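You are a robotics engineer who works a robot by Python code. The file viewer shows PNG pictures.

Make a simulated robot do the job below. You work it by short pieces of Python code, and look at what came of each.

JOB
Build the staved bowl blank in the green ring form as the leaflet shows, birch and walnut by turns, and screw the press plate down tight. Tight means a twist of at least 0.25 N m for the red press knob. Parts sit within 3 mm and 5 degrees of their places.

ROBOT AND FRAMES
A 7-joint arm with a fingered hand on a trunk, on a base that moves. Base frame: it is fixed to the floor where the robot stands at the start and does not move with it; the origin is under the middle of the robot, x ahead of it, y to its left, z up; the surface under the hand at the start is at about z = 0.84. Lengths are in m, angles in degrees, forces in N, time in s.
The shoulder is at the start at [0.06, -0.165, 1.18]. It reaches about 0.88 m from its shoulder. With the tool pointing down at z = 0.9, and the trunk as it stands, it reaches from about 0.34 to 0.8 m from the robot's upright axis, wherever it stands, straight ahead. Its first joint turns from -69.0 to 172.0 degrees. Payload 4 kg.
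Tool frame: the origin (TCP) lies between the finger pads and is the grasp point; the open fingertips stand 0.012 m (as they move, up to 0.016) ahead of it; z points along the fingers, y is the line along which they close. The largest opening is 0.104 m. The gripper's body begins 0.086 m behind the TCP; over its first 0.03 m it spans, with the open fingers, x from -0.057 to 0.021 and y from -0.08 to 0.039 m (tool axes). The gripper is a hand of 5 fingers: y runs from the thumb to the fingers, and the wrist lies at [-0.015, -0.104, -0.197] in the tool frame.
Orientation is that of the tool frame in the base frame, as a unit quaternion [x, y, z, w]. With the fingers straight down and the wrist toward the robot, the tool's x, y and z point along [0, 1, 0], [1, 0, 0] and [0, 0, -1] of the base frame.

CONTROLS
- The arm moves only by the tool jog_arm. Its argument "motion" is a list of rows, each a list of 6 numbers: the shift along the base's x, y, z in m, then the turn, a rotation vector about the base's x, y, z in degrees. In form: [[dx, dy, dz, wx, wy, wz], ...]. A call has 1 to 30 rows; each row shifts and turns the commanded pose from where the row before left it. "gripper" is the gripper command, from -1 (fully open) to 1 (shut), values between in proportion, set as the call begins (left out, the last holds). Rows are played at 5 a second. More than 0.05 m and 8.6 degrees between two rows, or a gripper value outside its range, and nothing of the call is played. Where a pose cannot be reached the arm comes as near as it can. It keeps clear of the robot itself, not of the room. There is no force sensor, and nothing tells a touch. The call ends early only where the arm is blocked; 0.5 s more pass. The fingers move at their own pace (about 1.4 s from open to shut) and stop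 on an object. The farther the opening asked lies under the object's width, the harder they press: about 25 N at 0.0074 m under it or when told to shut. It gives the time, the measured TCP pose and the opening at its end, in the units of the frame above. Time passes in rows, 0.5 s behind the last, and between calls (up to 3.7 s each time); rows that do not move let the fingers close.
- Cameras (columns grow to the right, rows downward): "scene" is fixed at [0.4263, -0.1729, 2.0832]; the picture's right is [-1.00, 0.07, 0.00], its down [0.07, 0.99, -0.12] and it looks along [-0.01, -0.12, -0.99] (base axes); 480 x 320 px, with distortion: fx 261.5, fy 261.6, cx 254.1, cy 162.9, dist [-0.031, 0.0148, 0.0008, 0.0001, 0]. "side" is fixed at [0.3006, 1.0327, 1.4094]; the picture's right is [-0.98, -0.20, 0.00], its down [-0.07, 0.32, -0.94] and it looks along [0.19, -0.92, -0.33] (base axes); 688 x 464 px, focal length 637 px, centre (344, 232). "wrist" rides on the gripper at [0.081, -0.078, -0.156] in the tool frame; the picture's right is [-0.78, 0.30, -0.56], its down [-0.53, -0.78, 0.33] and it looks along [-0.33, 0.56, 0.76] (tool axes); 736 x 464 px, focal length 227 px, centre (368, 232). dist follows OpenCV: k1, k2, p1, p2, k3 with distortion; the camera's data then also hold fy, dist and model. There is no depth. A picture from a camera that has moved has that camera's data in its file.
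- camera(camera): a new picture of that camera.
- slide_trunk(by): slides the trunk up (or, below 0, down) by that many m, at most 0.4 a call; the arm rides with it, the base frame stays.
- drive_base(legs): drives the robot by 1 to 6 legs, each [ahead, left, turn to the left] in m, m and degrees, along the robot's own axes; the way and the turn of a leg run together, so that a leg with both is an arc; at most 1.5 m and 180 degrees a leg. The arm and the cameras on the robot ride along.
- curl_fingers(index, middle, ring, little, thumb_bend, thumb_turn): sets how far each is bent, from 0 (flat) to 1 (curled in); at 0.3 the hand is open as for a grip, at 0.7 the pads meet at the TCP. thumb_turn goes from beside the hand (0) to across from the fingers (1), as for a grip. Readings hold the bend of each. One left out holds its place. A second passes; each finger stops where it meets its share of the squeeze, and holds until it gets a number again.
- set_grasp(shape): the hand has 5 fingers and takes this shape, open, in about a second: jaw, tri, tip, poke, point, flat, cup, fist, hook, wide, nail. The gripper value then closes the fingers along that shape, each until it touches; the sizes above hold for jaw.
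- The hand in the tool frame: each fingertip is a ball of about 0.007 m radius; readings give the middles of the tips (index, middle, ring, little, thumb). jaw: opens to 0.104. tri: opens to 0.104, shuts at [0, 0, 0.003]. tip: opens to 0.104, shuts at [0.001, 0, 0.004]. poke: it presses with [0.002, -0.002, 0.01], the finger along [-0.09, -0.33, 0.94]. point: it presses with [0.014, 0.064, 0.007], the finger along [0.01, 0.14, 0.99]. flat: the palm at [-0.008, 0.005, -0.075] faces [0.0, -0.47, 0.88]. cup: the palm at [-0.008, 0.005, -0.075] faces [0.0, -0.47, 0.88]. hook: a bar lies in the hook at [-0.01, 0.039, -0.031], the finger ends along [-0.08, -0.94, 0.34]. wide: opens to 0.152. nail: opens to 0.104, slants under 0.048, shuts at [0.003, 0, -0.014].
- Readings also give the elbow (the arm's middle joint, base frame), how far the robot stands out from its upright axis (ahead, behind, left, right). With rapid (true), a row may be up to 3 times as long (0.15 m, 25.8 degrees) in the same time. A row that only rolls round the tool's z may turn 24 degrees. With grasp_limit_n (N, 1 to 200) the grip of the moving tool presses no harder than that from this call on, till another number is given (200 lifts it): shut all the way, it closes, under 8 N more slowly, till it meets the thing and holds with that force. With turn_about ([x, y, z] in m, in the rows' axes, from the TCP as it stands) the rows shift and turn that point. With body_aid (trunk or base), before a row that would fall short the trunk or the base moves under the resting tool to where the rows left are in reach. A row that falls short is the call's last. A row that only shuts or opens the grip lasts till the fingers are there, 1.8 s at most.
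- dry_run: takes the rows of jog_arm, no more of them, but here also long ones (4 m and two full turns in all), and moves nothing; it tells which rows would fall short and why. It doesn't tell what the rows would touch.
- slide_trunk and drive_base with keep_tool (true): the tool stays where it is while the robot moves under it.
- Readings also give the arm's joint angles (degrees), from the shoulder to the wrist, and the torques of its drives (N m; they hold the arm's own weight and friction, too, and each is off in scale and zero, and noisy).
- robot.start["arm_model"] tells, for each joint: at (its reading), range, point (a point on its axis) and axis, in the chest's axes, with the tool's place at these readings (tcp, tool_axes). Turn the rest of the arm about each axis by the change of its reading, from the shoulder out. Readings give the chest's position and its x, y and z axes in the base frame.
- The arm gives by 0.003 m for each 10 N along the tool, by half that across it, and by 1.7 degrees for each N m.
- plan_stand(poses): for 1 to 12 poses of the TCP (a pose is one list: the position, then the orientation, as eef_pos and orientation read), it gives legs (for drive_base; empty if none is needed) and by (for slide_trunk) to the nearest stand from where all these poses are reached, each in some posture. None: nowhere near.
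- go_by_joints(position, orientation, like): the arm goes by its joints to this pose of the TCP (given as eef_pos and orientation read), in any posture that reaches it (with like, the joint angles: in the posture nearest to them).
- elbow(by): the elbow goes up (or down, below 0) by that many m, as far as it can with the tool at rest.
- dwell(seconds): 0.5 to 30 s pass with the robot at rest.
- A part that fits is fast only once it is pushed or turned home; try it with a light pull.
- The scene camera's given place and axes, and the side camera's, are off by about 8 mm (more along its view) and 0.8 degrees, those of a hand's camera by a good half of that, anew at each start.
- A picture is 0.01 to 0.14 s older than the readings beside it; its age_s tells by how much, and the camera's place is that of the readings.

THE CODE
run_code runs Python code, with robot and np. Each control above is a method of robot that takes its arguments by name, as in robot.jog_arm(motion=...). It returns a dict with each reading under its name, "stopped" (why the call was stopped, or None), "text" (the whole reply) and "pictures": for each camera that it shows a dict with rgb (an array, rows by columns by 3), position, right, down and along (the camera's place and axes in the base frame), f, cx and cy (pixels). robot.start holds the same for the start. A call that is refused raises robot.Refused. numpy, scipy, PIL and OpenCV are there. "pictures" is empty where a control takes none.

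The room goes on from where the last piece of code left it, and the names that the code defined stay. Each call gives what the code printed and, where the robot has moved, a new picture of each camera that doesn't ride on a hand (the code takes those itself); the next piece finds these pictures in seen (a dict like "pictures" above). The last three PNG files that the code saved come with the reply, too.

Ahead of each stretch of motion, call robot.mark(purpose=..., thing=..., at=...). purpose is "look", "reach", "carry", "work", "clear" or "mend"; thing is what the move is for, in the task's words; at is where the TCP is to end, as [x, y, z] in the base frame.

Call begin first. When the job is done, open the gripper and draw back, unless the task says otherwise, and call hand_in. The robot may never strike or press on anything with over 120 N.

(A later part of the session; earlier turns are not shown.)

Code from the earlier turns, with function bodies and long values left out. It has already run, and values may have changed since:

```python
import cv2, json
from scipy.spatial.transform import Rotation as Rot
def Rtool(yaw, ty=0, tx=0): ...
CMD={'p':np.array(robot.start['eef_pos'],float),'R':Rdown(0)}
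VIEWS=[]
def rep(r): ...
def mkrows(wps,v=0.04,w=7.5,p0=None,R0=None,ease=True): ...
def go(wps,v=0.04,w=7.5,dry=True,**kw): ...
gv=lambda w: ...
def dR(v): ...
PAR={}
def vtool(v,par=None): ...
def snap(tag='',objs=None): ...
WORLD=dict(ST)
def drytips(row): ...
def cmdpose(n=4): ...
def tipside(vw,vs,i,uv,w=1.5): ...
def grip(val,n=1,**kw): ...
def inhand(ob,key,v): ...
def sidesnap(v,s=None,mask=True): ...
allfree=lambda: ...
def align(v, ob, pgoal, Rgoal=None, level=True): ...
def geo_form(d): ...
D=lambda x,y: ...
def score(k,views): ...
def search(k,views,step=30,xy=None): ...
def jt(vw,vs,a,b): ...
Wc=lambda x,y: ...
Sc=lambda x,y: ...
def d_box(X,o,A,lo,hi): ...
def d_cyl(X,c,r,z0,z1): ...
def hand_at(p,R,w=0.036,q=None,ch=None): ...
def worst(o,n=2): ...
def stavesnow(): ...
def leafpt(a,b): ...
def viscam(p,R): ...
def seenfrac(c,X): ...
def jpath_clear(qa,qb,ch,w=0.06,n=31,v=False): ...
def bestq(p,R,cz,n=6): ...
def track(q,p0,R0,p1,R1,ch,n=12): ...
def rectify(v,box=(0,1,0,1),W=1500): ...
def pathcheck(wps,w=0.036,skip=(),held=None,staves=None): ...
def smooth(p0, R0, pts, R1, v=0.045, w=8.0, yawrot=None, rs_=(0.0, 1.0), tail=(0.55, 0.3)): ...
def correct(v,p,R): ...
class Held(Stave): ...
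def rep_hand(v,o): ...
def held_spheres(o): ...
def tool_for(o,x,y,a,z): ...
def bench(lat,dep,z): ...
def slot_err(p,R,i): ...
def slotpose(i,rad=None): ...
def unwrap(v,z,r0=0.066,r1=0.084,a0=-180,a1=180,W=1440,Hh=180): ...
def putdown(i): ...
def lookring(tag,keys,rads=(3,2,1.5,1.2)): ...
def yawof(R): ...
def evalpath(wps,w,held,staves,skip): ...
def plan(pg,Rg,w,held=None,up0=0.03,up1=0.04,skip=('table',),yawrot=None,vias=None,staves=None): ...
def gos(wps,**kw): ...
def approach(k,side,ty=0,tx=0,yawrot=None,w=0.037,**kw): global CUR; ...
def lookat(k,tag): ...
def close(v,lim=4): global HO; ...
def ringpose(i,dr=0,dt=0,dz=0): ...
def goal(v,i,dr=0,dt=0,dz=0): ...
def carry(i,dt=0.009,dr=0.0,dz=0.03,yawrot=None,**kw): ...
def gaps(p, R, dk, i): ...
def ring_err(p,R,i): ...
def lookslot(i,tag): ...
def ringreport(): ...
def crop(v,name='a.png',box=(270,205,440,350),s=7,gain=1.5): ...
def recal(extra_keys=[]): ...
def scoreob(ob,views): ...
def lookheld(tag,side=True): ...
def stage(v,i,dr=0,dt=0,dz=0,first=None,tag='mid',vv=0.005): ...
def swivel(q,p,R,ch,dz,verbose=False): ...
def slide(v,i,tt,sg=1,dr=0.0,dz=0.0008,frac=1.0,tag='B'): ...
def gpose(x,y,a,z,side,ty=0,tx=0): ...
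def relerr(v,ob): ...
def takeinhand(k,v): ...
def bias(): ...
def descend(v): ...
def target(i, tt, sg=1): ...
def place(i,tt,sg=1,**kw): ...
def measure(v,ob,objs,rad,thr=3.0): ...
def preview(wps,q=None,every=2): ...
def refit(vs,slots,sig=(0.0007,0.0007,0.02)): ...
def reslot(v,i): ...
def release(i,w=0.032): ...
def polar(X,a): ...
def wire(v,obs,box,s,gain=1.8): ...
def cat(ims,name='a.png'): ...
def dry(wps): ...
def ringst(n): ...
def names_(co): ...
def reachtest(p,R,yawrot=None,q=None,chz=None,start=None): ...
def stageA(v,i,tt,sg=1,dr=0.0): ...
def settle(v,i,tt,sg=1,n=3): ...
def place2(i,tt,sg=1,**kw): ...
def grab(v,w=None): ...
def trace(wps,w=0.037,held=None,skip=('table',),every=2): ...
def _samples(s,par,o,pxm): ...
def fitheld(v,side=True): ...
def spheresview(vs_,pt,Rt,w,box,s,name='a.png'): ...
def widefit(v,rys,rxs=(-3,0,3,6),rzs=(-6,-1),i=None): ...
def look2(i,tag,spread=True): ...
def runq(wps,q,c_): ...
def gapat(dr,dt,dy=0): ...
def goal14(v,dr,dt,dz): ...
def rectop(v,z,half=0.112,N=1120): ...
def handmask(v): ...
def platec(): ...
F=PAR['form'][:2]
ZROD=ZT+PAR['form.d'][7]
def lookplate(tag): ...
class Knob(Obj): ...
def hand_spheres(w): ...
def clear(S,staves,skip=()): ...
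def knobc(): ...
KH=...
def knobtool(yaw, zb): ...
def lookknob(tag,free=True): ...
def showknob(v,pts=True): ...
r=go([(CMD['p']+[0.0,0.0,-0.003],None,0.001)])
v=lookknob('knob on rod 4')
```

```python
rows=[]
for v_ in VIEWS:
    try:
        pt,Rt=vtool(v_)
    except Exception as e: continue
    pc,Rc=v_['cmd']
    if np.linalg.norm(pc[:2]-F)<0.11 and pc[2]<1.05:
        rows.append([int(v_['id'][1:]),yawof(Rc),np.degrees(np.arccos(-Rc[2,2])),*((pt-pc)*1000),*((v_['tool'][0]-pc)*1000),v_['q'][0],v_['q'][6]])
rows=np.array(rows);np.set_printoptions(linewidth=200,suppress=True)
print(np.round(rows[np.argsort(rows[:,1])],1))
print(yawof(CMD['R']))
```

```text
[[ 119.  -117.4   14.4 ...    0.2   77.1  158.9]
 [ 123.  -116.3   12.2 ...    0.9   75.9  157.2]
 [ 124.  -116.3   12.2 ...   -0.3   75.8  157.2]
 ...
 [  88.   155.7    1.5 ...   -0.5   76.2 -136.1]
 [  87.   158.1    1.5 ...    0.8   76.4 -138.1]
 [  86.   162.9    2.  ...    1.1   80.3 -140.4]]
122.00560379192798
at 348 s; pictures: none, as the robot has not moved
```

```python
for x in rows[np.argsort(rows[:,1])]: print(' '.join('%6.1f'%a for a in x))
```

```text
119.0 -117.4   14.4    1.1    0.4    0.8    0.8    0.2    0.2   77.1  158.9
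 123.0 -116.3   12.2    0.4    0.4    0.1   -0.5    0.2    0.9   75.9  157.2
 124.0 -116.3   12.2    0.3    0.5   -0.4    0.9   -0.0   -0.3   75.8  157.2
 118.0 -114.6   21.4    0.1    0.3    0.8    0.2    1.0    1.9   74.2  162.3
 120.0 -114.4   14.4    0.6    0.5    0.4    1.3   -0.1    0.1   78.7  155.0
 121.0 -112.8   11.5    1.1    0.9    1.3    1.5    0.7    2.6   78.8  152.2
 122.0 -112.5   11.5    1.1   -0.4    0.4    1.7   -1.4    0.4   76.4  153.2
 117.0 -107.5   20.8   -2.0    1.1    1.1   -1.8    0.5    1.2   77.9  153.4
 130.0  -91.9    9.3    1.4   -0.2    0.3    0.8    0.4    0.3   71.0  113.9
 131.0  -91.9    9.3    1.0   -0.3    0.3    0.7    0.4    0.3   71.0  113.9
 129.0  -91.3    8.9    1.1   -0.0    0.5    0.5    1.1    0.4   71.1  113.9
 128.0  -83.5    9.7    1.1   -1.1    1.0    1.8   -0.5    1.3   72.0  104.3
 143.0  -69.7    7.9    0.2   -2.1   -0.0    1.3   -1.8   -0.6   67.5  100.9
 145.0  -68.6    7.3    0.4   -0.2    1.2    1.3    0.6    1.7   61.2  106.4
 146.0  -68.6    7.3    1.2   -0.4    1.0    1.3   -0.1    0.3   59.0  107.8
 147.0  -68.6    7.3    1.2   -0.5    1.0    1.4   -0.4    0.5   59.1  107.8
 148.0  -68.6    7.3   -1.1   -1.4   -0.1    0.6   -0.7    0.9   70.0  100.5
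 144.0  -68.6    7.9    1.1   -0.6    0.1    1.4   -1.2   -0.4   61.5  105.7
 135.0  -57.6   11.2    1.0    0.2    0.4    0.8   -0.5    0.1   59.8   93.4
 136.0  -50.6   10.5    1.6   -0.0    1.2    3.2   -1.0    1.5   56.8   90.0
  82.0  -47.8    4.2    0.6    1.0    0.4    0.6    1.4    0.5   68.1  108.5
  81.0  -47.8    4.2    1.0    1.4    0.5    0.8    2.4    2.0   68.2  108.6
 137.0  -46.8   10.3    0.5   -0.3    1.4    1.8    0.1    1.6   56.8   85.3
 139.0  -46.2   10.3    0.9    0.1    0.9    0.1   -0.0    0.8   56.8   84.8
 138.0  -46.2   10.3    0.8   -0.1    0.9    0.2   -0.1    0.8   56.8   84.8
  80.0  -45.6    4.2    0.9    1.0    0.3    1.5    1.1   -0.0   68.3  106.3
  79.0  -39.4    4.1    2.2    1.1    1.3    3.9    1.5    2.7   72.0   97.1
  24.0  -25.6    5.2    0.6    0.4   -0.7    0.9    0.6   -0.6  -55.3  102.3
  23.0  -25.5    5.3    1.3    0.5    0.3    1.6   -0.7    2.1  -54.7  102.0
  21.0  -24.8    4.6    1.2    0.1    0.0    0.4   -1.3    0.2  -46.9   96.4
  22.0  -23.9    4.3    2.3    0.1   -1.0    1.9   -0.8   -1.3  -50.6   94.8
  13.0  -20.0   26.1   -1.3    2.1    3.2   -1.3    2.1    3.2   48.6 -122.9
  14.0  -20.0   26.1   -0.4    2.0   -0.2   -0.6    2.2    0.4   48.8 -123.4
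  10.0  -20.0   26.1   -1.6    1.2    0.1   -1.6    1.2    0.1   59.2 -130.6
  12.0  -20.0   26.1    0.2    1.3   -0.4    0.2    1.3   -0.4   51.9 -126.1
  15.0  -20.0   26.1   -0.1    2.6   -0.1    0.4    2.4    0.5   56.3 -130.7
  11.0  -20.0   26.1   -0.7    0.9   -0.8   -0.7    0.9   -0.8   58.5 -130.3
   9.0  -20.0   25.0   -0.4    1.5    0.6   -0.3    1.5    0.7   60.3 -130.5
 159.0  -19.7    2.1    1.8   -0.6    1.6    3.3   -1.4    1.3   60.3   64.5
 158.0  -19.7    2.1    1.3   -0.5    0.9    2.1   -0.5    0.8   60.5   64.4
 160.0  -19.7    2.1    2.0   -0.6    2.9    1.7   -0.4    3.5   60.1   64.8
 161.0  -19.7    2.1    0.9   -0.4    1.6    0.7   -0.7    1.9   59.9   64.9
 155.0  -19.7    2.2    0.9   -1.2    1.1    1.3   -0.9    0.9   66.1   59.4
 156.0  -19.7    2.2    1.9   -0.7    0.2    1.7   -0.5    1.0   65.3   60.2
 157.0  -19.7    2.2    1.8   -0.2    1.7    0.9   -1.0    1.2   61.1   63.8
 154.0  -19.7    1.6    0.5   -0.6    0.7    0.5   -1.0    2.1   67.3   58.1
  98.0   -3.9    3.8    0.9    0.8   -0.9    1.6    0.3   -0.6   96.8   54.0
  97.0   -3.9    3.8    0.9    0.7   -0.4    0.2    0.6    0.4   96.9   54.0
  31.0   -3.8    4.9    1.3    0.6   -0.4    1.4    0.4   -1.0  -53.1   31.8
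  32.0   -3.6    4.9    0.5   -0.8   -0.9    1.2   -0.1   -0.9  -52.8   31.7
  34.0   -3.6    4.9   -0.9    0.8   -2.8    0.5    1.4   -1.3  -38.3   28.2
  33.0   -3.6    4.9    0.9   -0.5   -0.5    1.3    0.1   -0.8  -52.8   31.7
  30.0   -1.7    5.3    0.2   -0.1   -1.1    1.1    0.3   -0.9  -52.0   28.8
  96.0   -1.6    3.8    0.9    0.2    0.1    2.2    0.9    0.7   96.7   48.6
  29.0    4.4    5.9    0.1    1.4   -0.6    1.4    1.4   -1.1  -51.1   13.0
  95.0    5.7    4.1    1.7    1.1    0.5    2.3    2.2    1.9   98.1   26.4
 104.0   19.7    1.3    1.0   -0.0    0.9    0.7    0.2    1.4   86.7   -7.7
 105.0   19.7    1.3    0.7    0.2    1.1    1.2    0.4    1.9   86.7   -7.2
 106.0   19.7    1.3    1.1    0.3    1.1    1.2    0.2    2.0   86.7   -7.3
  42.0   20.0    1.5    0.6    2.1   -1.2   -0.0    1.5   -1.2   75.3    0.5
  44.0   20.0    1.5    0.8    0.8   -1.6    2.0    0.8   -1.2   75.1   -0.1
  43.0   20.0    1.5    0.5    1.4   -0.8    1.7    1.1    0.4   75.2    0.1
 103.0   22.0    1.3    1.0    0.8    0.4    1.2    0.9    0.1   87.0  -14.3
  41.0   22.2    1.5    0.9    1.0   -2.4    2.2    0.6   -1.6   75.4   -2.5
  40.0   27.6    1.2    0.8   -0.0   -3.0    2.0    0.0   -2.8   77.5  -14.0
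 102.0   28.0    1.6    2.1    0.2    0.4    0.9   -0.6    0.6   90.8  -26.5
 113.0   41.8    1.3    0.3    1.3    0.6    1.3    0.9    0.2   78.3  -57.6
 112.0   41.8    1.3    0.8    1.5    0.5    1.4    1.1    0.1   78.3  -57.5
  52.0   42.5   11.3    0.5    1.3   -1.1    1.7    0.9    0.1   78.7  -24.5
  51.0   42.5   11.3    0.2    1.4   -1.1    1.6    0.8    0.1   78.7  -24.4
 111.0   43.8    1.3    1.0    2.0    0.6    1.3    1.3    0.8   78.5  -60.8
  50.0   45.1   10.5   -0.5    1.1   -1.2   -0.5    1.5   -0.7   78.7  -30.9
 110.0   49.9    0.8    0.5    3.0    0.8    0.7    1.6    1.3   82.4  -62.7
  49.0   51.3   10.6   -0.0    1.3   -1.6    0.5    0.9   -2.3   75.1  -39.5
  58.0   62.9    1.1    0.2    1.0   -1.7    0.0    0.3   -1.5   69.2  -60.6
  57.0   65.3    1.1   -0.0    0.4   -0.9    0.4   -0.4   -0.8   69.6  -62.7
  60.0   65.5    1.1    0.5    0.8   -0.8    1.4    0.3   -0.5   69.2  -63.5
  59.0   65.5    1.1    1.3    0.8   -1.0    2.2    0.9   -0.3   69.2  -63.6
  56.0   72.5    1.7    0.2    0.3   -1.7    0.8    1.1   -2.4   72.5  -67.3
  65.0   88.7    3.6    1.0    0.8   -1.1    0.7   -0.7   -0.5   69.9  -89.0
  67.0   88.8    2.6    1.1    0.3   -0.9    0.4    1.4   -1.2   69.8  -89.1
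  68.0   88.8    2.6    1.4    0.5   -0.2    0.5    1.5   -1.1   69.9  -89.1
  66.0   88.8    3.7    0.4    1.2   -0.8    1.5    0.7   -1.6   69.5  -89.7
  64.0   95.2    3.1   -0.5    1.2   -1.6    0.7    1.7   -0.8   71.7  -90.6
  74.0  108.5    9.9    1.8    1.0    0.6    1.7    0.8    0.9   68.9  -94.4
  75.0  108.5    9.9    2.0    1.2    0.7    1.6    0.7    0.9   68.9  -94.4
  73.0  110.6    9.9    0.9    1.1   -0.0    2.1   -0.1    0.1   69.2  -95.6
  72.0  117.4   10.1    0.8    0.2   -0.1    1.7   -0.2   -0.1   70.6  -98.0
 165.0  122.0    1.3    1.4   -0.6    2.2    2.2   -1.4    2.3   84.3 -116.6
 168.0  122.0    1.0    0.6    0.0    1.9    1.0    0.1    1.4   82.5 -117.3
 167.0  122.0    1.0    1.4   -0.5    2.2    2.1   -0.7    1.7   83.1 -117.1
 170.0  122.0    1.0    0.6    0.6    0.4    1.5    0.3    0.6   81.5 -118.0
 171.0  122.0    1.0    0.7    0.9    2.6    1.5    1.6    2.8   81.3 -118.2
 166.0  122.0    1.0    1.4   -0.5    2.2    2.1   -0.7    1.7   83.1 -117.1
 169.0  122.0    1.0    0.8    0.7    1.3    0.5    0.3    0.9   82.0 -117.7
  91.0  152.3    0.5    0.4    1.0    0.8    0.5    0.4    1.0   75.5 -134.9
  90.0  152.3    0.5    0.3    0.8    0.9    0.5    0.3    1.0   75.5 -134.8
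  89.0  153.9    0.5   -0.4    0.5    1.2    0.7    1.1    0.6   75.9 -135.8
  88.0  155.7    1.5    0.3    0.9   -0.3    0.8   -0.0   -0.5   76.2 -136.1
  87.0  158.1    1.5   -0.3    0.8    0.2    0.9    1.2    0.8   76.4 -138.1
  86.0  162.9    2.0    0.9    0.5    0.9    1.3    1.3    1.1   80.3 -140.4
at 348 s; pictures: none, as the robot has not moved
```

```python
def screwpath(ang,dz,step=8.3,p0=None,R0=None,o=None):
    # turn the commanded pose by ang (deg, about +z) round the commanded knob axis, sinking by dz
    p0=CMD['p'] if p0 is None else p0;R0=CMD['R'] if R0 is None else R0
    o=PAR['knob.h'][:3] if o is None else o
    c=p0+R0@o;n=int(np.ceil(abs(ang)/step-1e-9));w=[]
    for i in range(1,n+1):
        D=dR(np.array([0,0,np.radians(ang*i/n)]));w.append((c+D@(p0-c)+[0,0,-dz*i/n],D@R0,0.05))
    return w
print('cmd axis',CMD['p']+CMD['R']@PAR['knob.h'][:3],F)
w=screwpath(-108,0.0003)
robot.mark(purpose='work',thing='red press knob',at=list(map(float,np.round(w[-1][0],4))))
r=go(w,w=8.5)
print(r['joint torques'],r['fingertips'])
v=lookknob('knob turn 108');showknob(v,pts=False)
```

```text
cmd axis [ 0.5    -0.3763  0.96  ] [ 0.5007 -0.3762]
t 350.9 p [ 0.5009 -0.378   0.9782] err mm [ 0.3 -1.2  4.1] deg [ 0.29  0.27 -0.19] w 0.0338 q [76.7, 86.8, -88.1, 106.8, 79.8, -42.0, 9.7] chest 1.2443 stopped None
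[8.31, 2.0, 5.9, 0.14, -0.01, 0.8, 0.05] [[0.0092, 0.0235, 0.004], [-0.0093, 0.0223, 0.0039], [-0.0253, -0.0053, -0.0655], [-0.0366, -0.0066, -0.0715], [-0.0003, -0.0275, 0.0028]]
v172 knob turn 108 cam-tool vs cmd mm [ 1.  -0.7  2.8] deg [ 0.1   0.29 -0.2 ] vs read [ 0.7  0.5 -1.3]
in hand [ 1.1 -0.8 14.5] [0.76 0.2  2.03] +- [0.31 0.39 0.35 1.16 0.96 1.4 ]
score [ 0.81 40.  ] [ 0.84 15.  ] underside - rod top [  0.3   0.  -13.6] tilt [ 0.13 -0.03] lobe az 11.7 view sd [0.1  0.12 0.21]
at 351 s; pictures: scene, side, a.png
```

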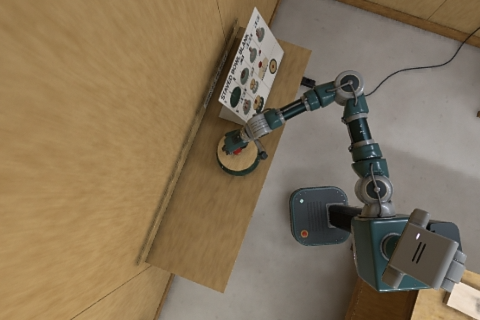

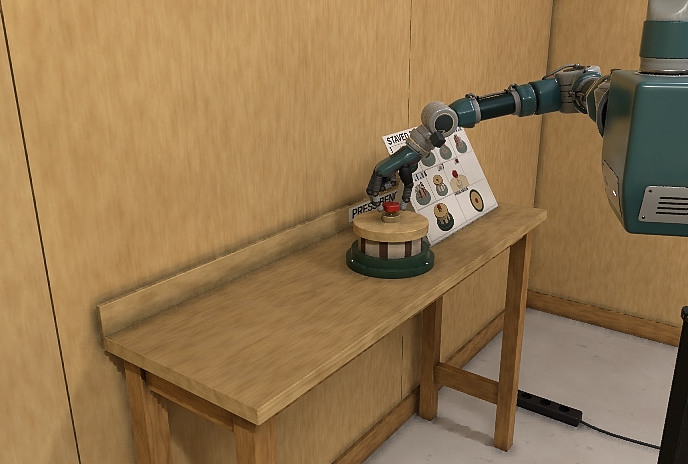

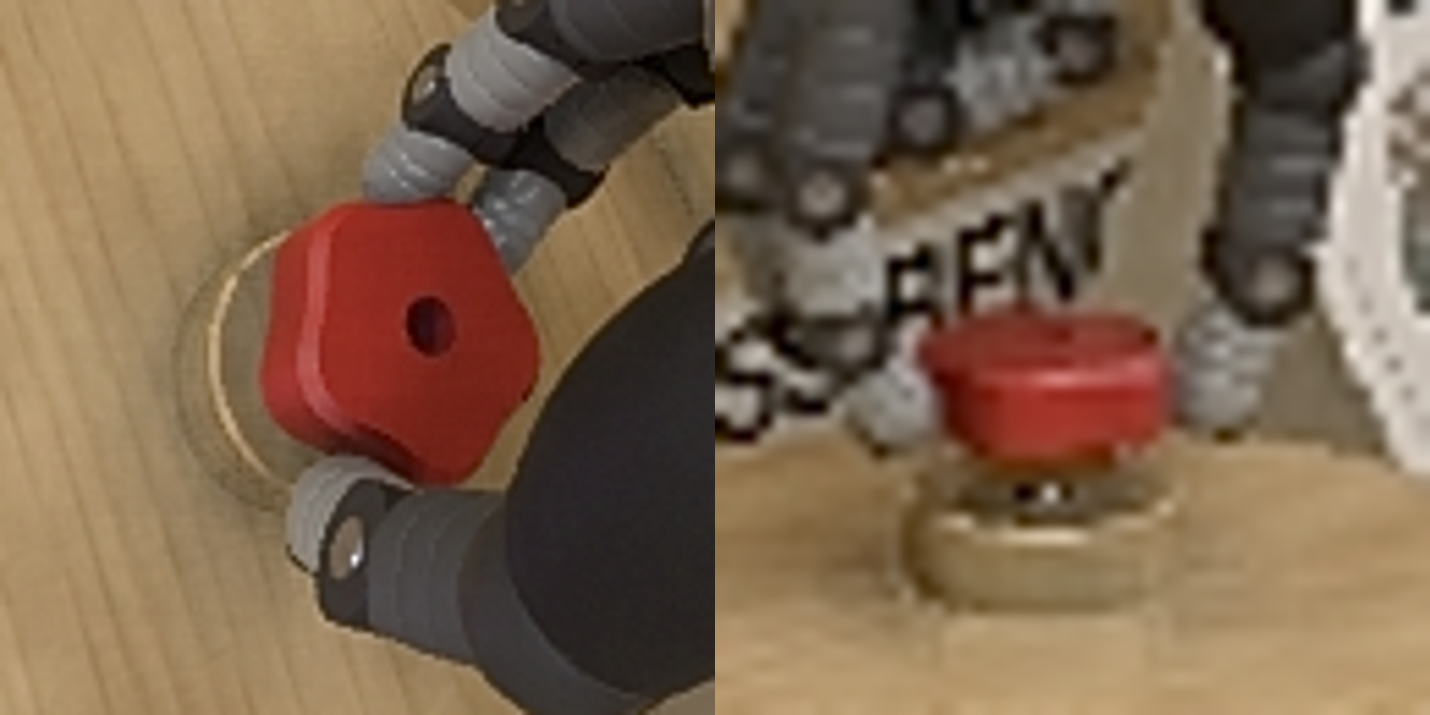

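```python
w=screwpath(-108,0.0002)
robot.mark(purpose='work',thing='red press knob',at=list(map(float,np.round(w[-1][0],4))))
r=go(w,w=8.5)
print(r['joint torques'],r['fingertips'])
v=lookknob('knob turn 216');showknob(v,pts=False)
```

```text
t 354.2 p [ 0.4982 -0.3754  0.9776] err mm [-0.5  1.   3.7] deg [ 0.   -0.34 -0.13] w 0.0338 q [81.1, 62.0, -89.8, 102.2, 56.4, -109.7, 131.4] chest 1.2407 stopped None
[12.85, 0.66, 5.8, -1.37, -0.81, -0.03, 0.06] [[0.0092, 0.0235, 0.004], [-0.0093, 0.0223, 0.0039], [-0.0253, -0.0053, -0.0655], [-0.0366, -0.0066, -0.0715], [0.0003, -0.0277, 0.0025]]
v173 knob turn 216 cam-tool vs cmd mm [ 0.8 -0.4  3. ] deg [ 0.1  -0.29 -0.09] vs read [ 1.3 -1.5 -0.7]
in hand [ 1.1 -0.7 14.7] [0.25 0.22 2.04] +- [0.38 0.41 0.38 1.16 1.12 1.56]
score [ 0.7 39. ] [ 0.81 11.  ] underside - rod top [ -0.1  -0.4 -14. ] tilt [-0.14  0.53] lobe az -96.2 view sd [0.12 0.11 0.24]
at 354 s; pictures: scene, side, a.png
```

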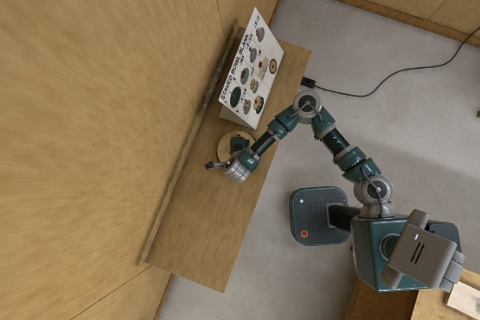

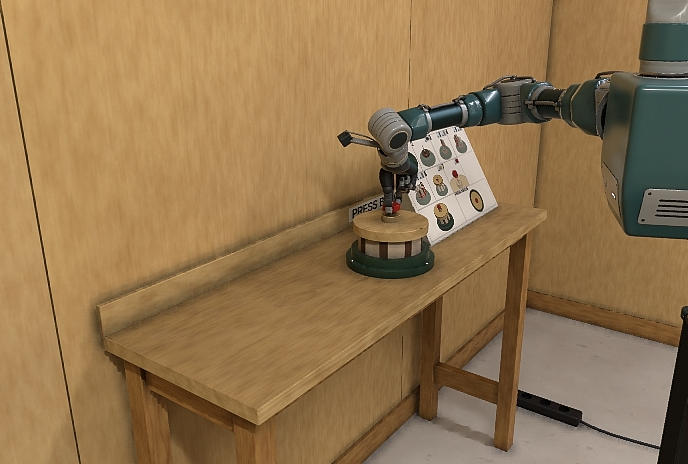

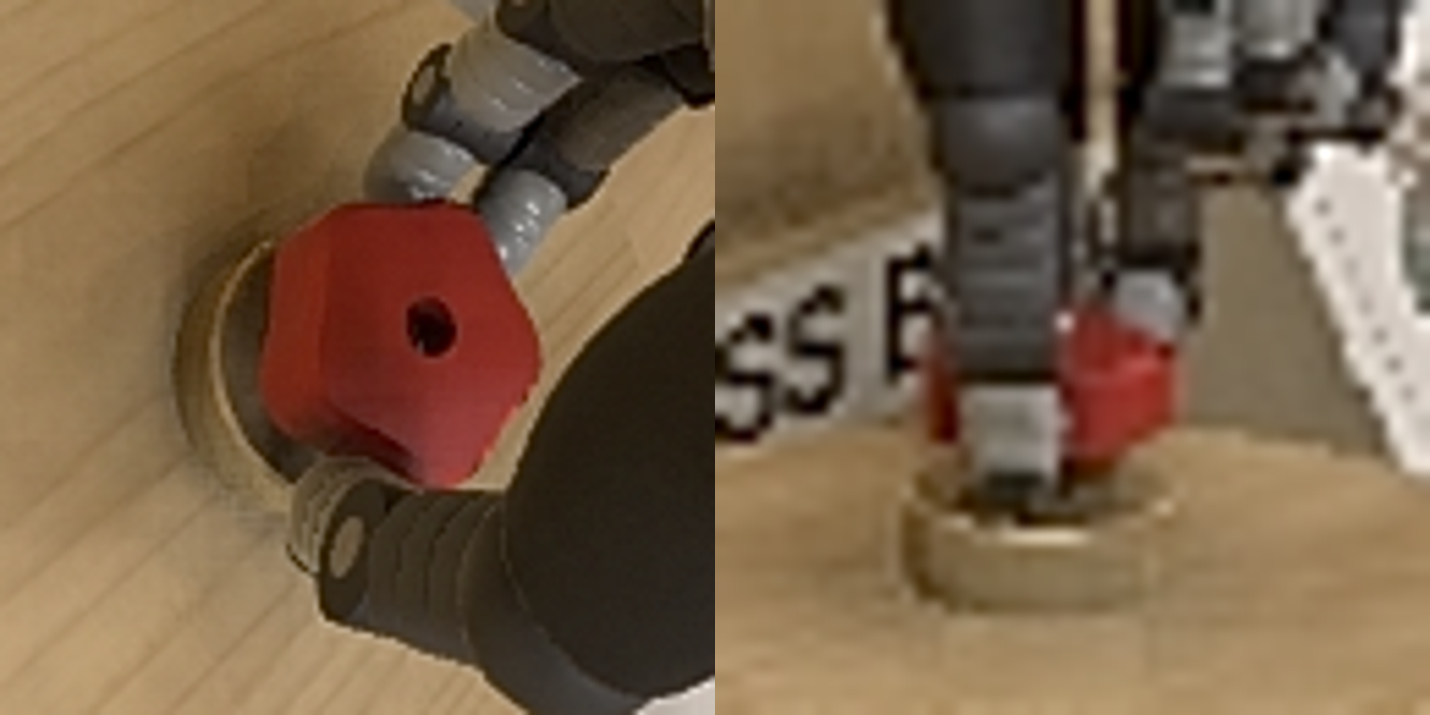

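```python
OK_=np.array([0.0010,-0.0007,0.0150]);AXC=np.r_[F]-[0.0007,0.0001]
def gripose(yaw,zb,h=0.0155,dz=-0.001):
    R=Rtool(yaw);o=np.array([OK_[0],OK_[1],h]);return np.r_[AXC,zb+dz]-R@o,R
def backrows(yaw1,zb,wid=0.066):
    p1,R1=gripose(yaw1,zb);y0=yawof(CMD['R']);tot=(yaw1-y0)%360
    pm=np.r_[AXC,p1[2]];Ra=Rtool(y0+8);rv=lambda A,B:np.degrees(Rot.from_matrix(A@B.T).as_rotvec())
    rows=[[0]*6,list(np.r_[pm-CMD['p'],rv(Ra,CMD['R'])])]
    n=int(np.ceil((tot-16)/20.5));rows+=[[0,0,0,0,0,(tot-16)/n]]*n
    rows+=[list(np.r_[p1-pm,0,0,8])]
    return [list(map(float,x)) for x in rows],p1,R1
rows_,p1,R1=backrows(122,ZROD-0.0140)
print(np.round(rows_,4),p1);print(robot.dry_run(motion=rows_)['text'])
print(Rtool(122),yawof(CMD['R']))
```

```text
[[ 0.      0.      0.      0.      0.      0.    ]
 [ 0.0013  0.0001  0.0022  0.9407 -0.1955  8.0014]
 [ 0.      0.      0.      0.      0.     19.9994]
 [ 0.      0.      0.      0.      0.     19.9994]
 [ 0.      0.      0.      0.      0.     19.9994]
 [ 0.      0.      0.      0.      0.     19.9994]
 [ 0.      0.      0.      0.      0.     19.9994]
 [ 0.      0.      0.      0.      0.     19.9994]
 [ 0.      0.      0.      0.      0.     19.9994]
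 [ 0.      0.      0.      0.      0.     19.9994]
 [ 0.      0.      0.      0.      0.     19.9994]
 [ 0.      0.      0.      0.      0.     19.9994]
 [ 0.0005  0.0011  0.      0.      0.      8.    ]] [ 0.5005 -0.3752  0.9761]
every row is in reach
fingertips at the last pose, as now bent (base frame): [[0.481, -0.36, 0.975], [0.497, -0.351, 0.975], [0.525, -0.367, 1.045], [0.536, -0.361, 1.05], [0.514, -0.399, 0.976]]
[[-0.848  -0.5299  0.    ]
 [-0.5299  0.848   0.    ]
 [ 0.      0.     -1.    ]] -93.99439620807205
at 354 s; pictures: scene, side
```

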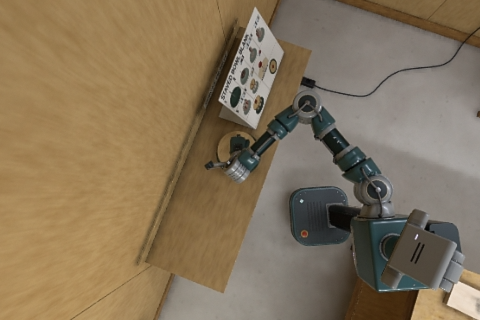

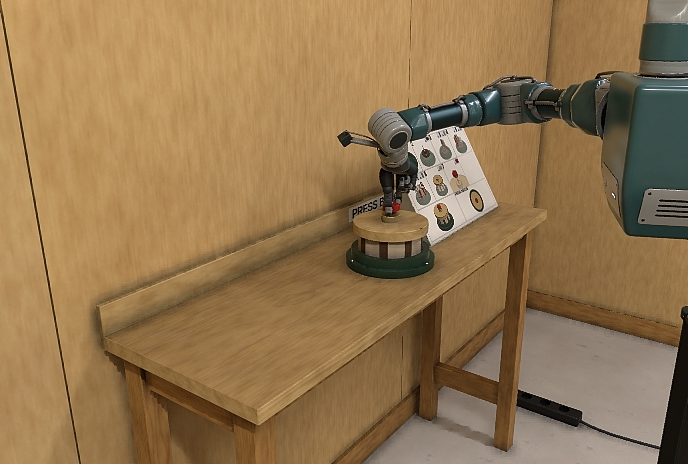

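```python
def back(yaw1,zb,wid=0.068):
    rows_,p1,R1=backrows(yaw1,zb)
    t=robot.dry_run(motion=rows_)['text'];assert t.startswith('every row'),t
    robot.mark(purpose='reach',thing='red press knob',at=list(map(float,np.round(p1,4))))
    r=robot.jog_arm(motion=rows_,gripper=gv(wid))
    if r['stopped']: print(r['text'])
    CMD['p']=p1;CMD['R']=R1;rep(r);print(r['joint torques'],r['fingertips']);return r
r=back(122,ZROD-0.0140)
KH0=PAR['knob.h'].copy()
v=lookknob('knob free 1');showknob(v,pts=True)
```

```text
t 359.0 p [ 0.502  -0.3752  0.9777] err mm [ 1.5 -0.   1.6] deg [-0.02  0.47 -0.42] w 0.0687 q [84.3, 59.3, -92.2, 61.9, 123.0, -100.7, -117.9] chest 1.2401 stopped None
[14.76, 0.82, 5.22, -1.42, 0.51, -0.34, -0.1] [[0.0082, 0.041, 0.0044], [-0.0073, 0.0411, 0.004], [-0.025, -0.0069, -0.0559], [-0.0353, -0.0079, -0.0629], [0.0001, -0.0416, 0.0026]]
v174 knob free 1 cam-tool vs cmd mm [ 2.8 -0.6 -0.2] deg [ 0.03  0.36 -0.37] vs read [ 1.3 -0.6 -1.8]
in hand [ 1.5 -0.8 15. ] [1.46 0.6  3.02] +- [0.32 0.27 0.32 0.8  0.99 0.91]
score [ 0.85 78.  ] [0.51 9.  ] underside - rod top [  0.2  -0.3 -13.5] tilt [-0.05  1.62] lobe az 118.6 view sd [0.13 0.1  0.25]
at 359 s; pictures: scene, side, a.png
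```

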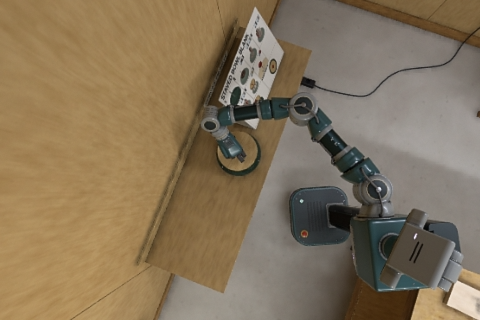

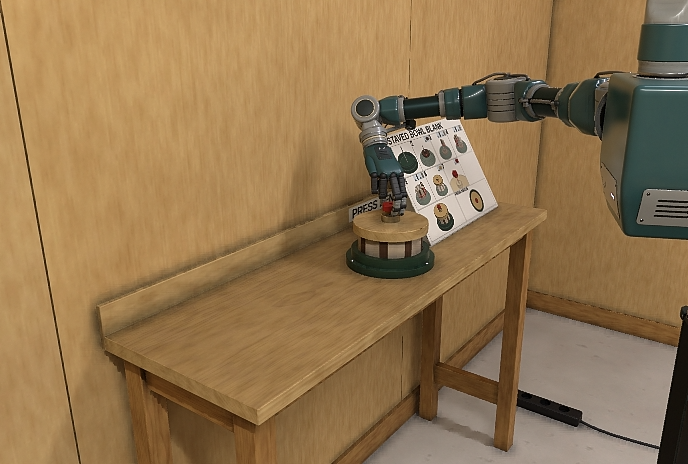

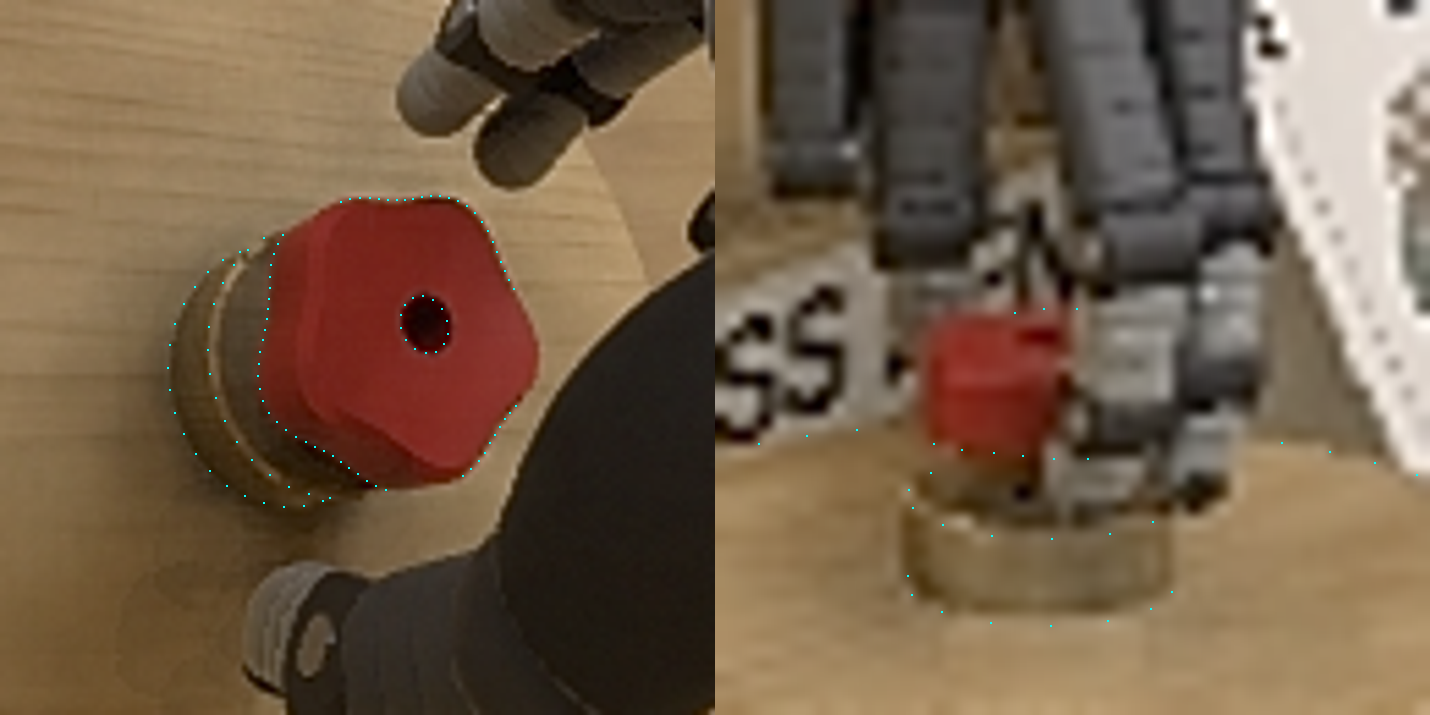

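```python
def stroke(ang,dz,lim=15,close=True):
    w=screwpath(-ang,dz,o=OK_);rows_,p,R=mkrows(w,0.04,8.5)
    if close: rows_=[[0.]*6]+rows_
    t=robot.dry_run(motion=rows_)['text'];assert t.startswith('every row'),t
    robot.mark(purpose='work',thing='red press knob',at=list(map(float,np.round(p,4))))
    r=robot.jog_arm(motion=rows_,gripper=1,grasp_limit_n=lim)
    if r['stopped']: print(r['text'])
    CMD['p']=p;CMD['R']=R;rep(r);print(r['joint torques'],r['fingertips']);return r
r=stroke(216,0.0018)
v=lookknob('knob turn 432');showknob(v,pts=False)
```

```text
t 366.4 p [ 0.4991 -0.3776  0.9769] err mm [ 0.2 -0.7  2.6] deg [-0.24 -0.22  0.1 ] w 0.034 q [81.6, 62.4, -90.7, 102.2, 56.8, -108.5, 131.4] chest 1.2411 stopped None
[12.49, 1.26, 5.22, -1.88, -1.25, 0.35, 0.13] [[0.0086, 0.0227, 0.0044], [-0.008, 0.0215, 0.0042], [-0.0247, -0.0056, -0.066], [-0.0372, -0.0052, -0.0697], [-0.0014, -0.0274, 0.0029]]
v175 knob turn 432 cam-tool vs cmd mm [ 1.  -1.3  1.1] deg [-0.33 -0.34  0.07] vs read [ 0.9 -0.6 -1.5]
in hand [ 1.1 -1.6 14.8] [-0.24  0.24  0.91] +- [0.39 0.4  0.38 1.16 1.13 1.54]
score [ 0.73 38.  ] [ 0.82 11.  ] underside - rod top [ -0.2  -0.  -14.6] tilt [-0.45  0.42] lobe az -94.9 view sd [0.11 0.11 0.23]
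at 366 s; pictures: scene, side, a.png
```

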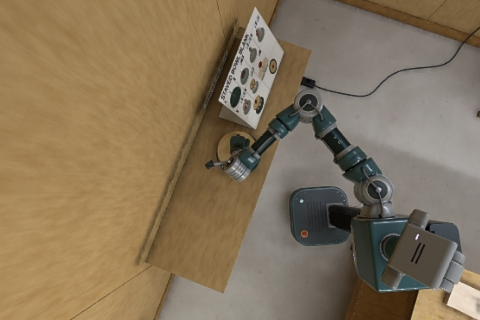

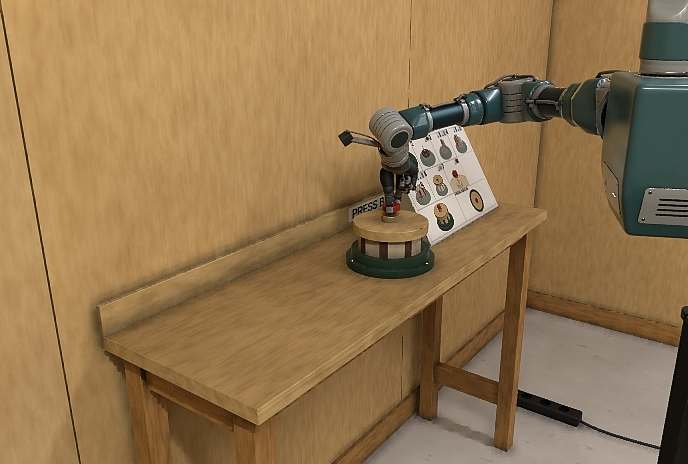

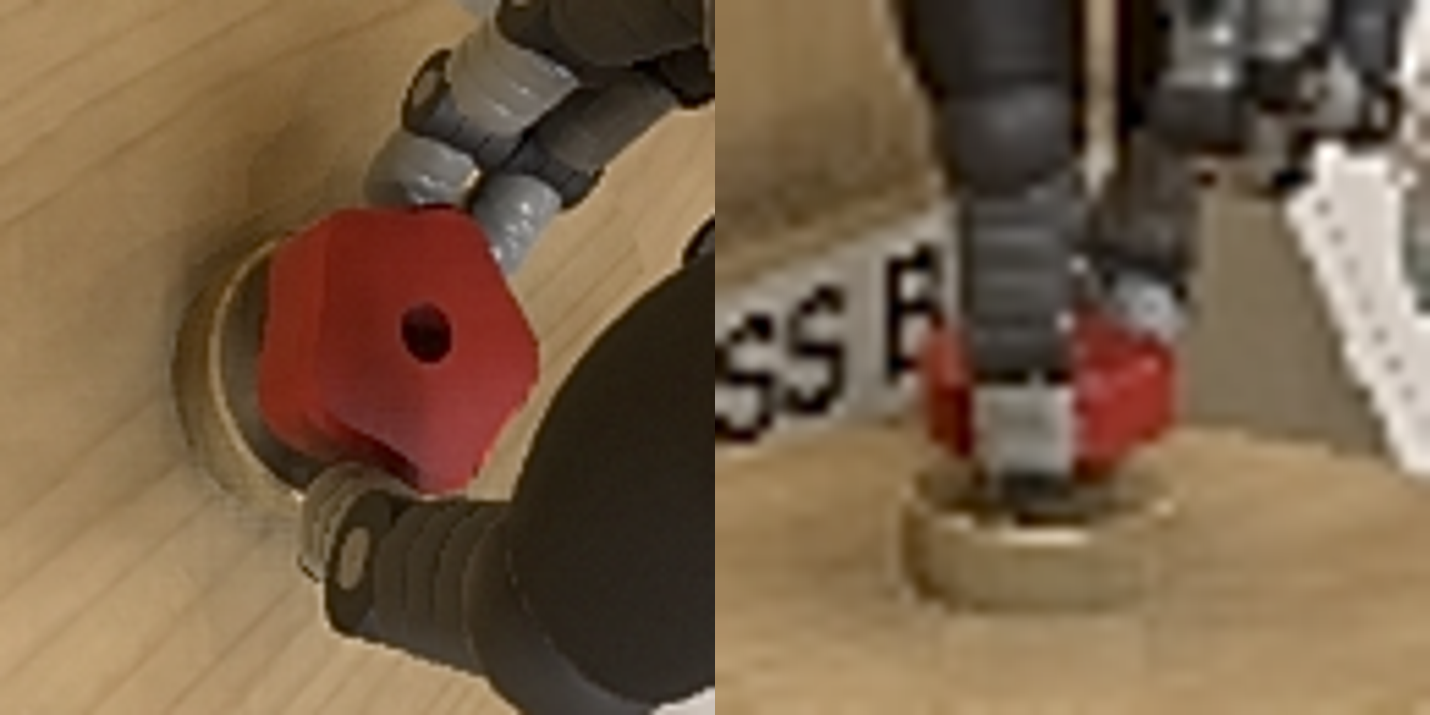

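```python
OK_=np.array([0.0011,-0.0012,0.0150])
NS=2;LOG=[]
def cycle(ang=216,lim=15):
    global NS
    zb=ZROD-0.01305-0.00077*NS
    r=back(122,zb)
    if r['stopped']: return None
    r=stroke(ang,0.0005+0.00077*ang/216,lim)
    NS+=ang/216
    v=lookknob('knob stroke %.2f'%NS);p,R=KH.frame(PAR,v);az=np.degrees(np.arctan2(R[1,0],R[0,0]));lag=(az-yawof(CMD['R'])+36)%72-36
    LOG.append((NS,(p[2]-ZROD)*1000,lag,r['joint torques']));print('LAG',round(lag,1),'\n')
    return v,lag,r
for i in range(2):
    v,lag,r=cycle()
    if abs(lag)>4 or r['stopped']: break
showknob(v,pts=False)
```

```text
t 370.7 p [ 0.5008 -0.374   0.9772] err mm [0.5 0.7 1.7] deg [ 0.22  0.06 -0.06] w 0.0691 q [84.7, 59.7, -93.0, 62.6, 123.5, -100.2, -118.3] chest 1.2385 stopped None
[15.39, 1.33, 5.16, -1.17, 0.44, -0.44, -0.05] [[0.0078, 0.0411, 0.0034], [-0.0076, 0.0411, 0.004], [-0.0253, -0.0066, -0.0561], [-0.036, -0.0075, -0.0621], [0.0002, -0.0433, 0.0036]]
t 377.7 p [ 0.4986 -0.3786  0.978 ] err mm [-0.2 -1.2  3.8] deg [-0.23  0.01 -0.01] w 0.0321 q [83.3, 62.5, -92.8, 102.2, 57.8, -108.0, 131.6] chest 1.2427 stopped None
[14.18, 1.1, 6.79, -1.38, -1.12, -0.51, 0.0] [[0.0084, 0.0231, 0.0039], [-0.0095, 0.022, 0.0041], [-0.0248, -0.0036, -0.065], [-0.0373, -0.0062, -0.0703], [-0.0003, -0.0283, 0.0026]]
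v176 knob stroke 3.00 cam-tool vs cmd mm [0.2 0.1 1.7] deg [-0.    0.12  0.05] vs read [ 0.4  1.3 -2.1]
in hand [ 1.6 -1.8 15. ] [-0.47  0.24  0.66] +- [0.37 0.38 0.36 1.13 1.08 1.43]
score [ 0.72 44.  ] [ 0.86 10.  ] underside - rod top [  0.   -0.4 -15.2] tilt [0.04 0.47] lobe az -94.6 view sd [0.12 0.11 0.23]
LAG -0.6 

t 382.6 p [ 0.5003 -0.3756  0.9784] err mm [ 0.  -0.9  3.7] deg [ 0.08  0.14 -0.31] w 0.0699 q [84.0, 59.6, -92.4, 62.5, 123.1, -99.9, -118.3] chest 1.2424 stopped None
[15.31, 1.79, 5.35, -1.09, 0.52, -0.39, -0.05] [[0.0091, 0.0416, 0.0045], [-0.0084, 0.0403, 0.0041], [-0.0256, -0.007, -0.0553], [-0.036, -0.008, -0.062], [0.0003, -0.042, 0.003]]
t 389.7 p [ 0.4999 -0.3775  0.9766] err mm [ 1.1 -0.1  3.1] deg [-0.34  0.01 -0.24] w 0.033 q [84.5, 62.4, -93.7, 102.2, 58.3, -108.1, 132.0] chest 1.2393 stopped None
[14.52, 1.37, 6.84, -1.45, -1.14, -0.67, 0.03] [[0.0094, 0.0214, 0.0039], [-0.0093, 0.0213, 0.004], [-0.026, -0.0041, -0.0649], [-0.0369, -0.0061, -0.071], [-0.0017, -0.029, 0.0026]]
v177 knob stroke 4.00 cam-tool vs cmd mm [ 1.7 -1.3  2.9] deg [-0.2  -0.05 -0.23] vs read [ 0.6 -1.2 -0.2]
in hand [ 0.9 -2.3 15.2] [-0.8   0.87 -4.09] +- [0.39 0.41 0.39 1.13 1.15 1.66]
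score [ 0.75 38.  ] [ 0.73 11.  ] underside - rod top [  0.5   0.1 -14.8] tilt [-0.72  0.95] lobe az -90.2 view sd [0.12 0.11 0.24]
LAG 3.8
at 390 s; pictures: scene, side, a.png
```

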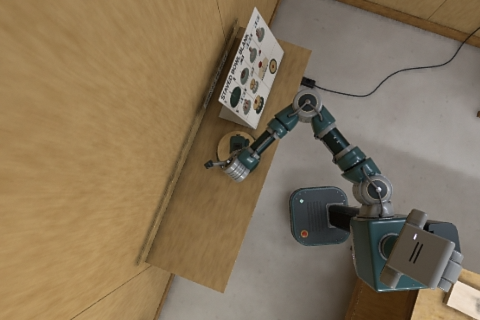

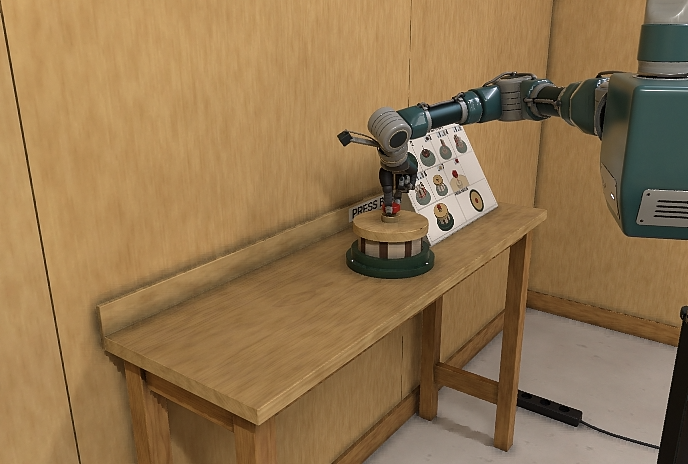

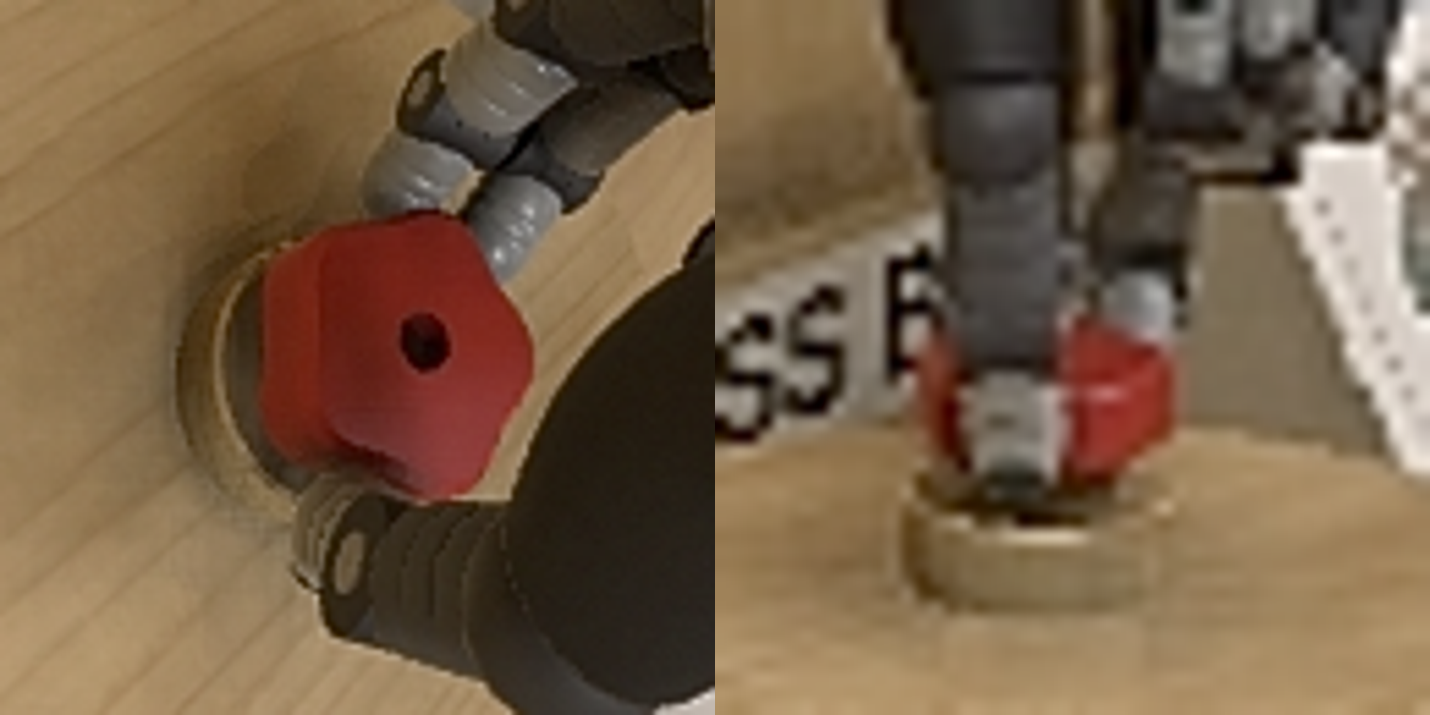

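```python
from PIL import Image
ids=['v173','v175','v176','v177']
VV={x['id']:x for x in VIEWS if 'side' in x}
ims=[]
for i in ids:
    s=VV[i]['side']['rgb'];c=s[195:230,378:404];ims.append(cv2.resize(c,None,fx=14,fy=14,interpolation=cv2.INTER_CUBIC))
    a=s.astype(float);red=np.clip((a[...,0]-1.6*a[...,1])/(a[...,0]+20),0,None)[195:222,393:402]
    print(i,'red rows',np.round(red.mean(1)[4:22],2),'centroid',195+(red.mean(1)*np.arange(27)).sum()/red.mean(1).sum())
Image.fromarray(np.concatenate(ims,1)).save('b.png')
showknob(v,pts=True)
print(sorted(WORLD.keys()))
```

```text
v173 red rows [0.03 0.   0.06 0.12 0.26 0.41 0.35 0.37 0.42 0.39 0.37 0.28 0.14 0.13 0.03 0.   0.   0.  ] centroid 206.59683845698135
v175 red rows [0.   0.   0.03 0.06 0.2  0.33 0.37 0.32 0.35 0.4  0.35 0.29 0.13 0.14 0.07 0.   0.   0.  ] centroid 207.08796504936905
v176 red rows [0.   0.   0.04 0.04 0.18 0.35 0.36 0.35 0.29 0.41 0.38 0.33 0.19 0.12 0.13 0.   0.   0.  ] centroid 207.3112316901335
v177 red rows [0.   0.01 0.   0.05 0.15 0.32 0.38 0.4  0.29 0.4  0.4  0.36 0.25 0.15 0.14 0.02 0.   0.  ] centroid 207.59711308170714
['B1', 'B2', 'B3', 'B4', 'B5', 'B6', 'B7', 'B8', 'W1', 'W2', 'W3', 'W4', 'W5', 'W6', 'W7', 'W8', 'disc', 'form', 'plate2']
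at 390 s; pictures: b.png, a.png
```

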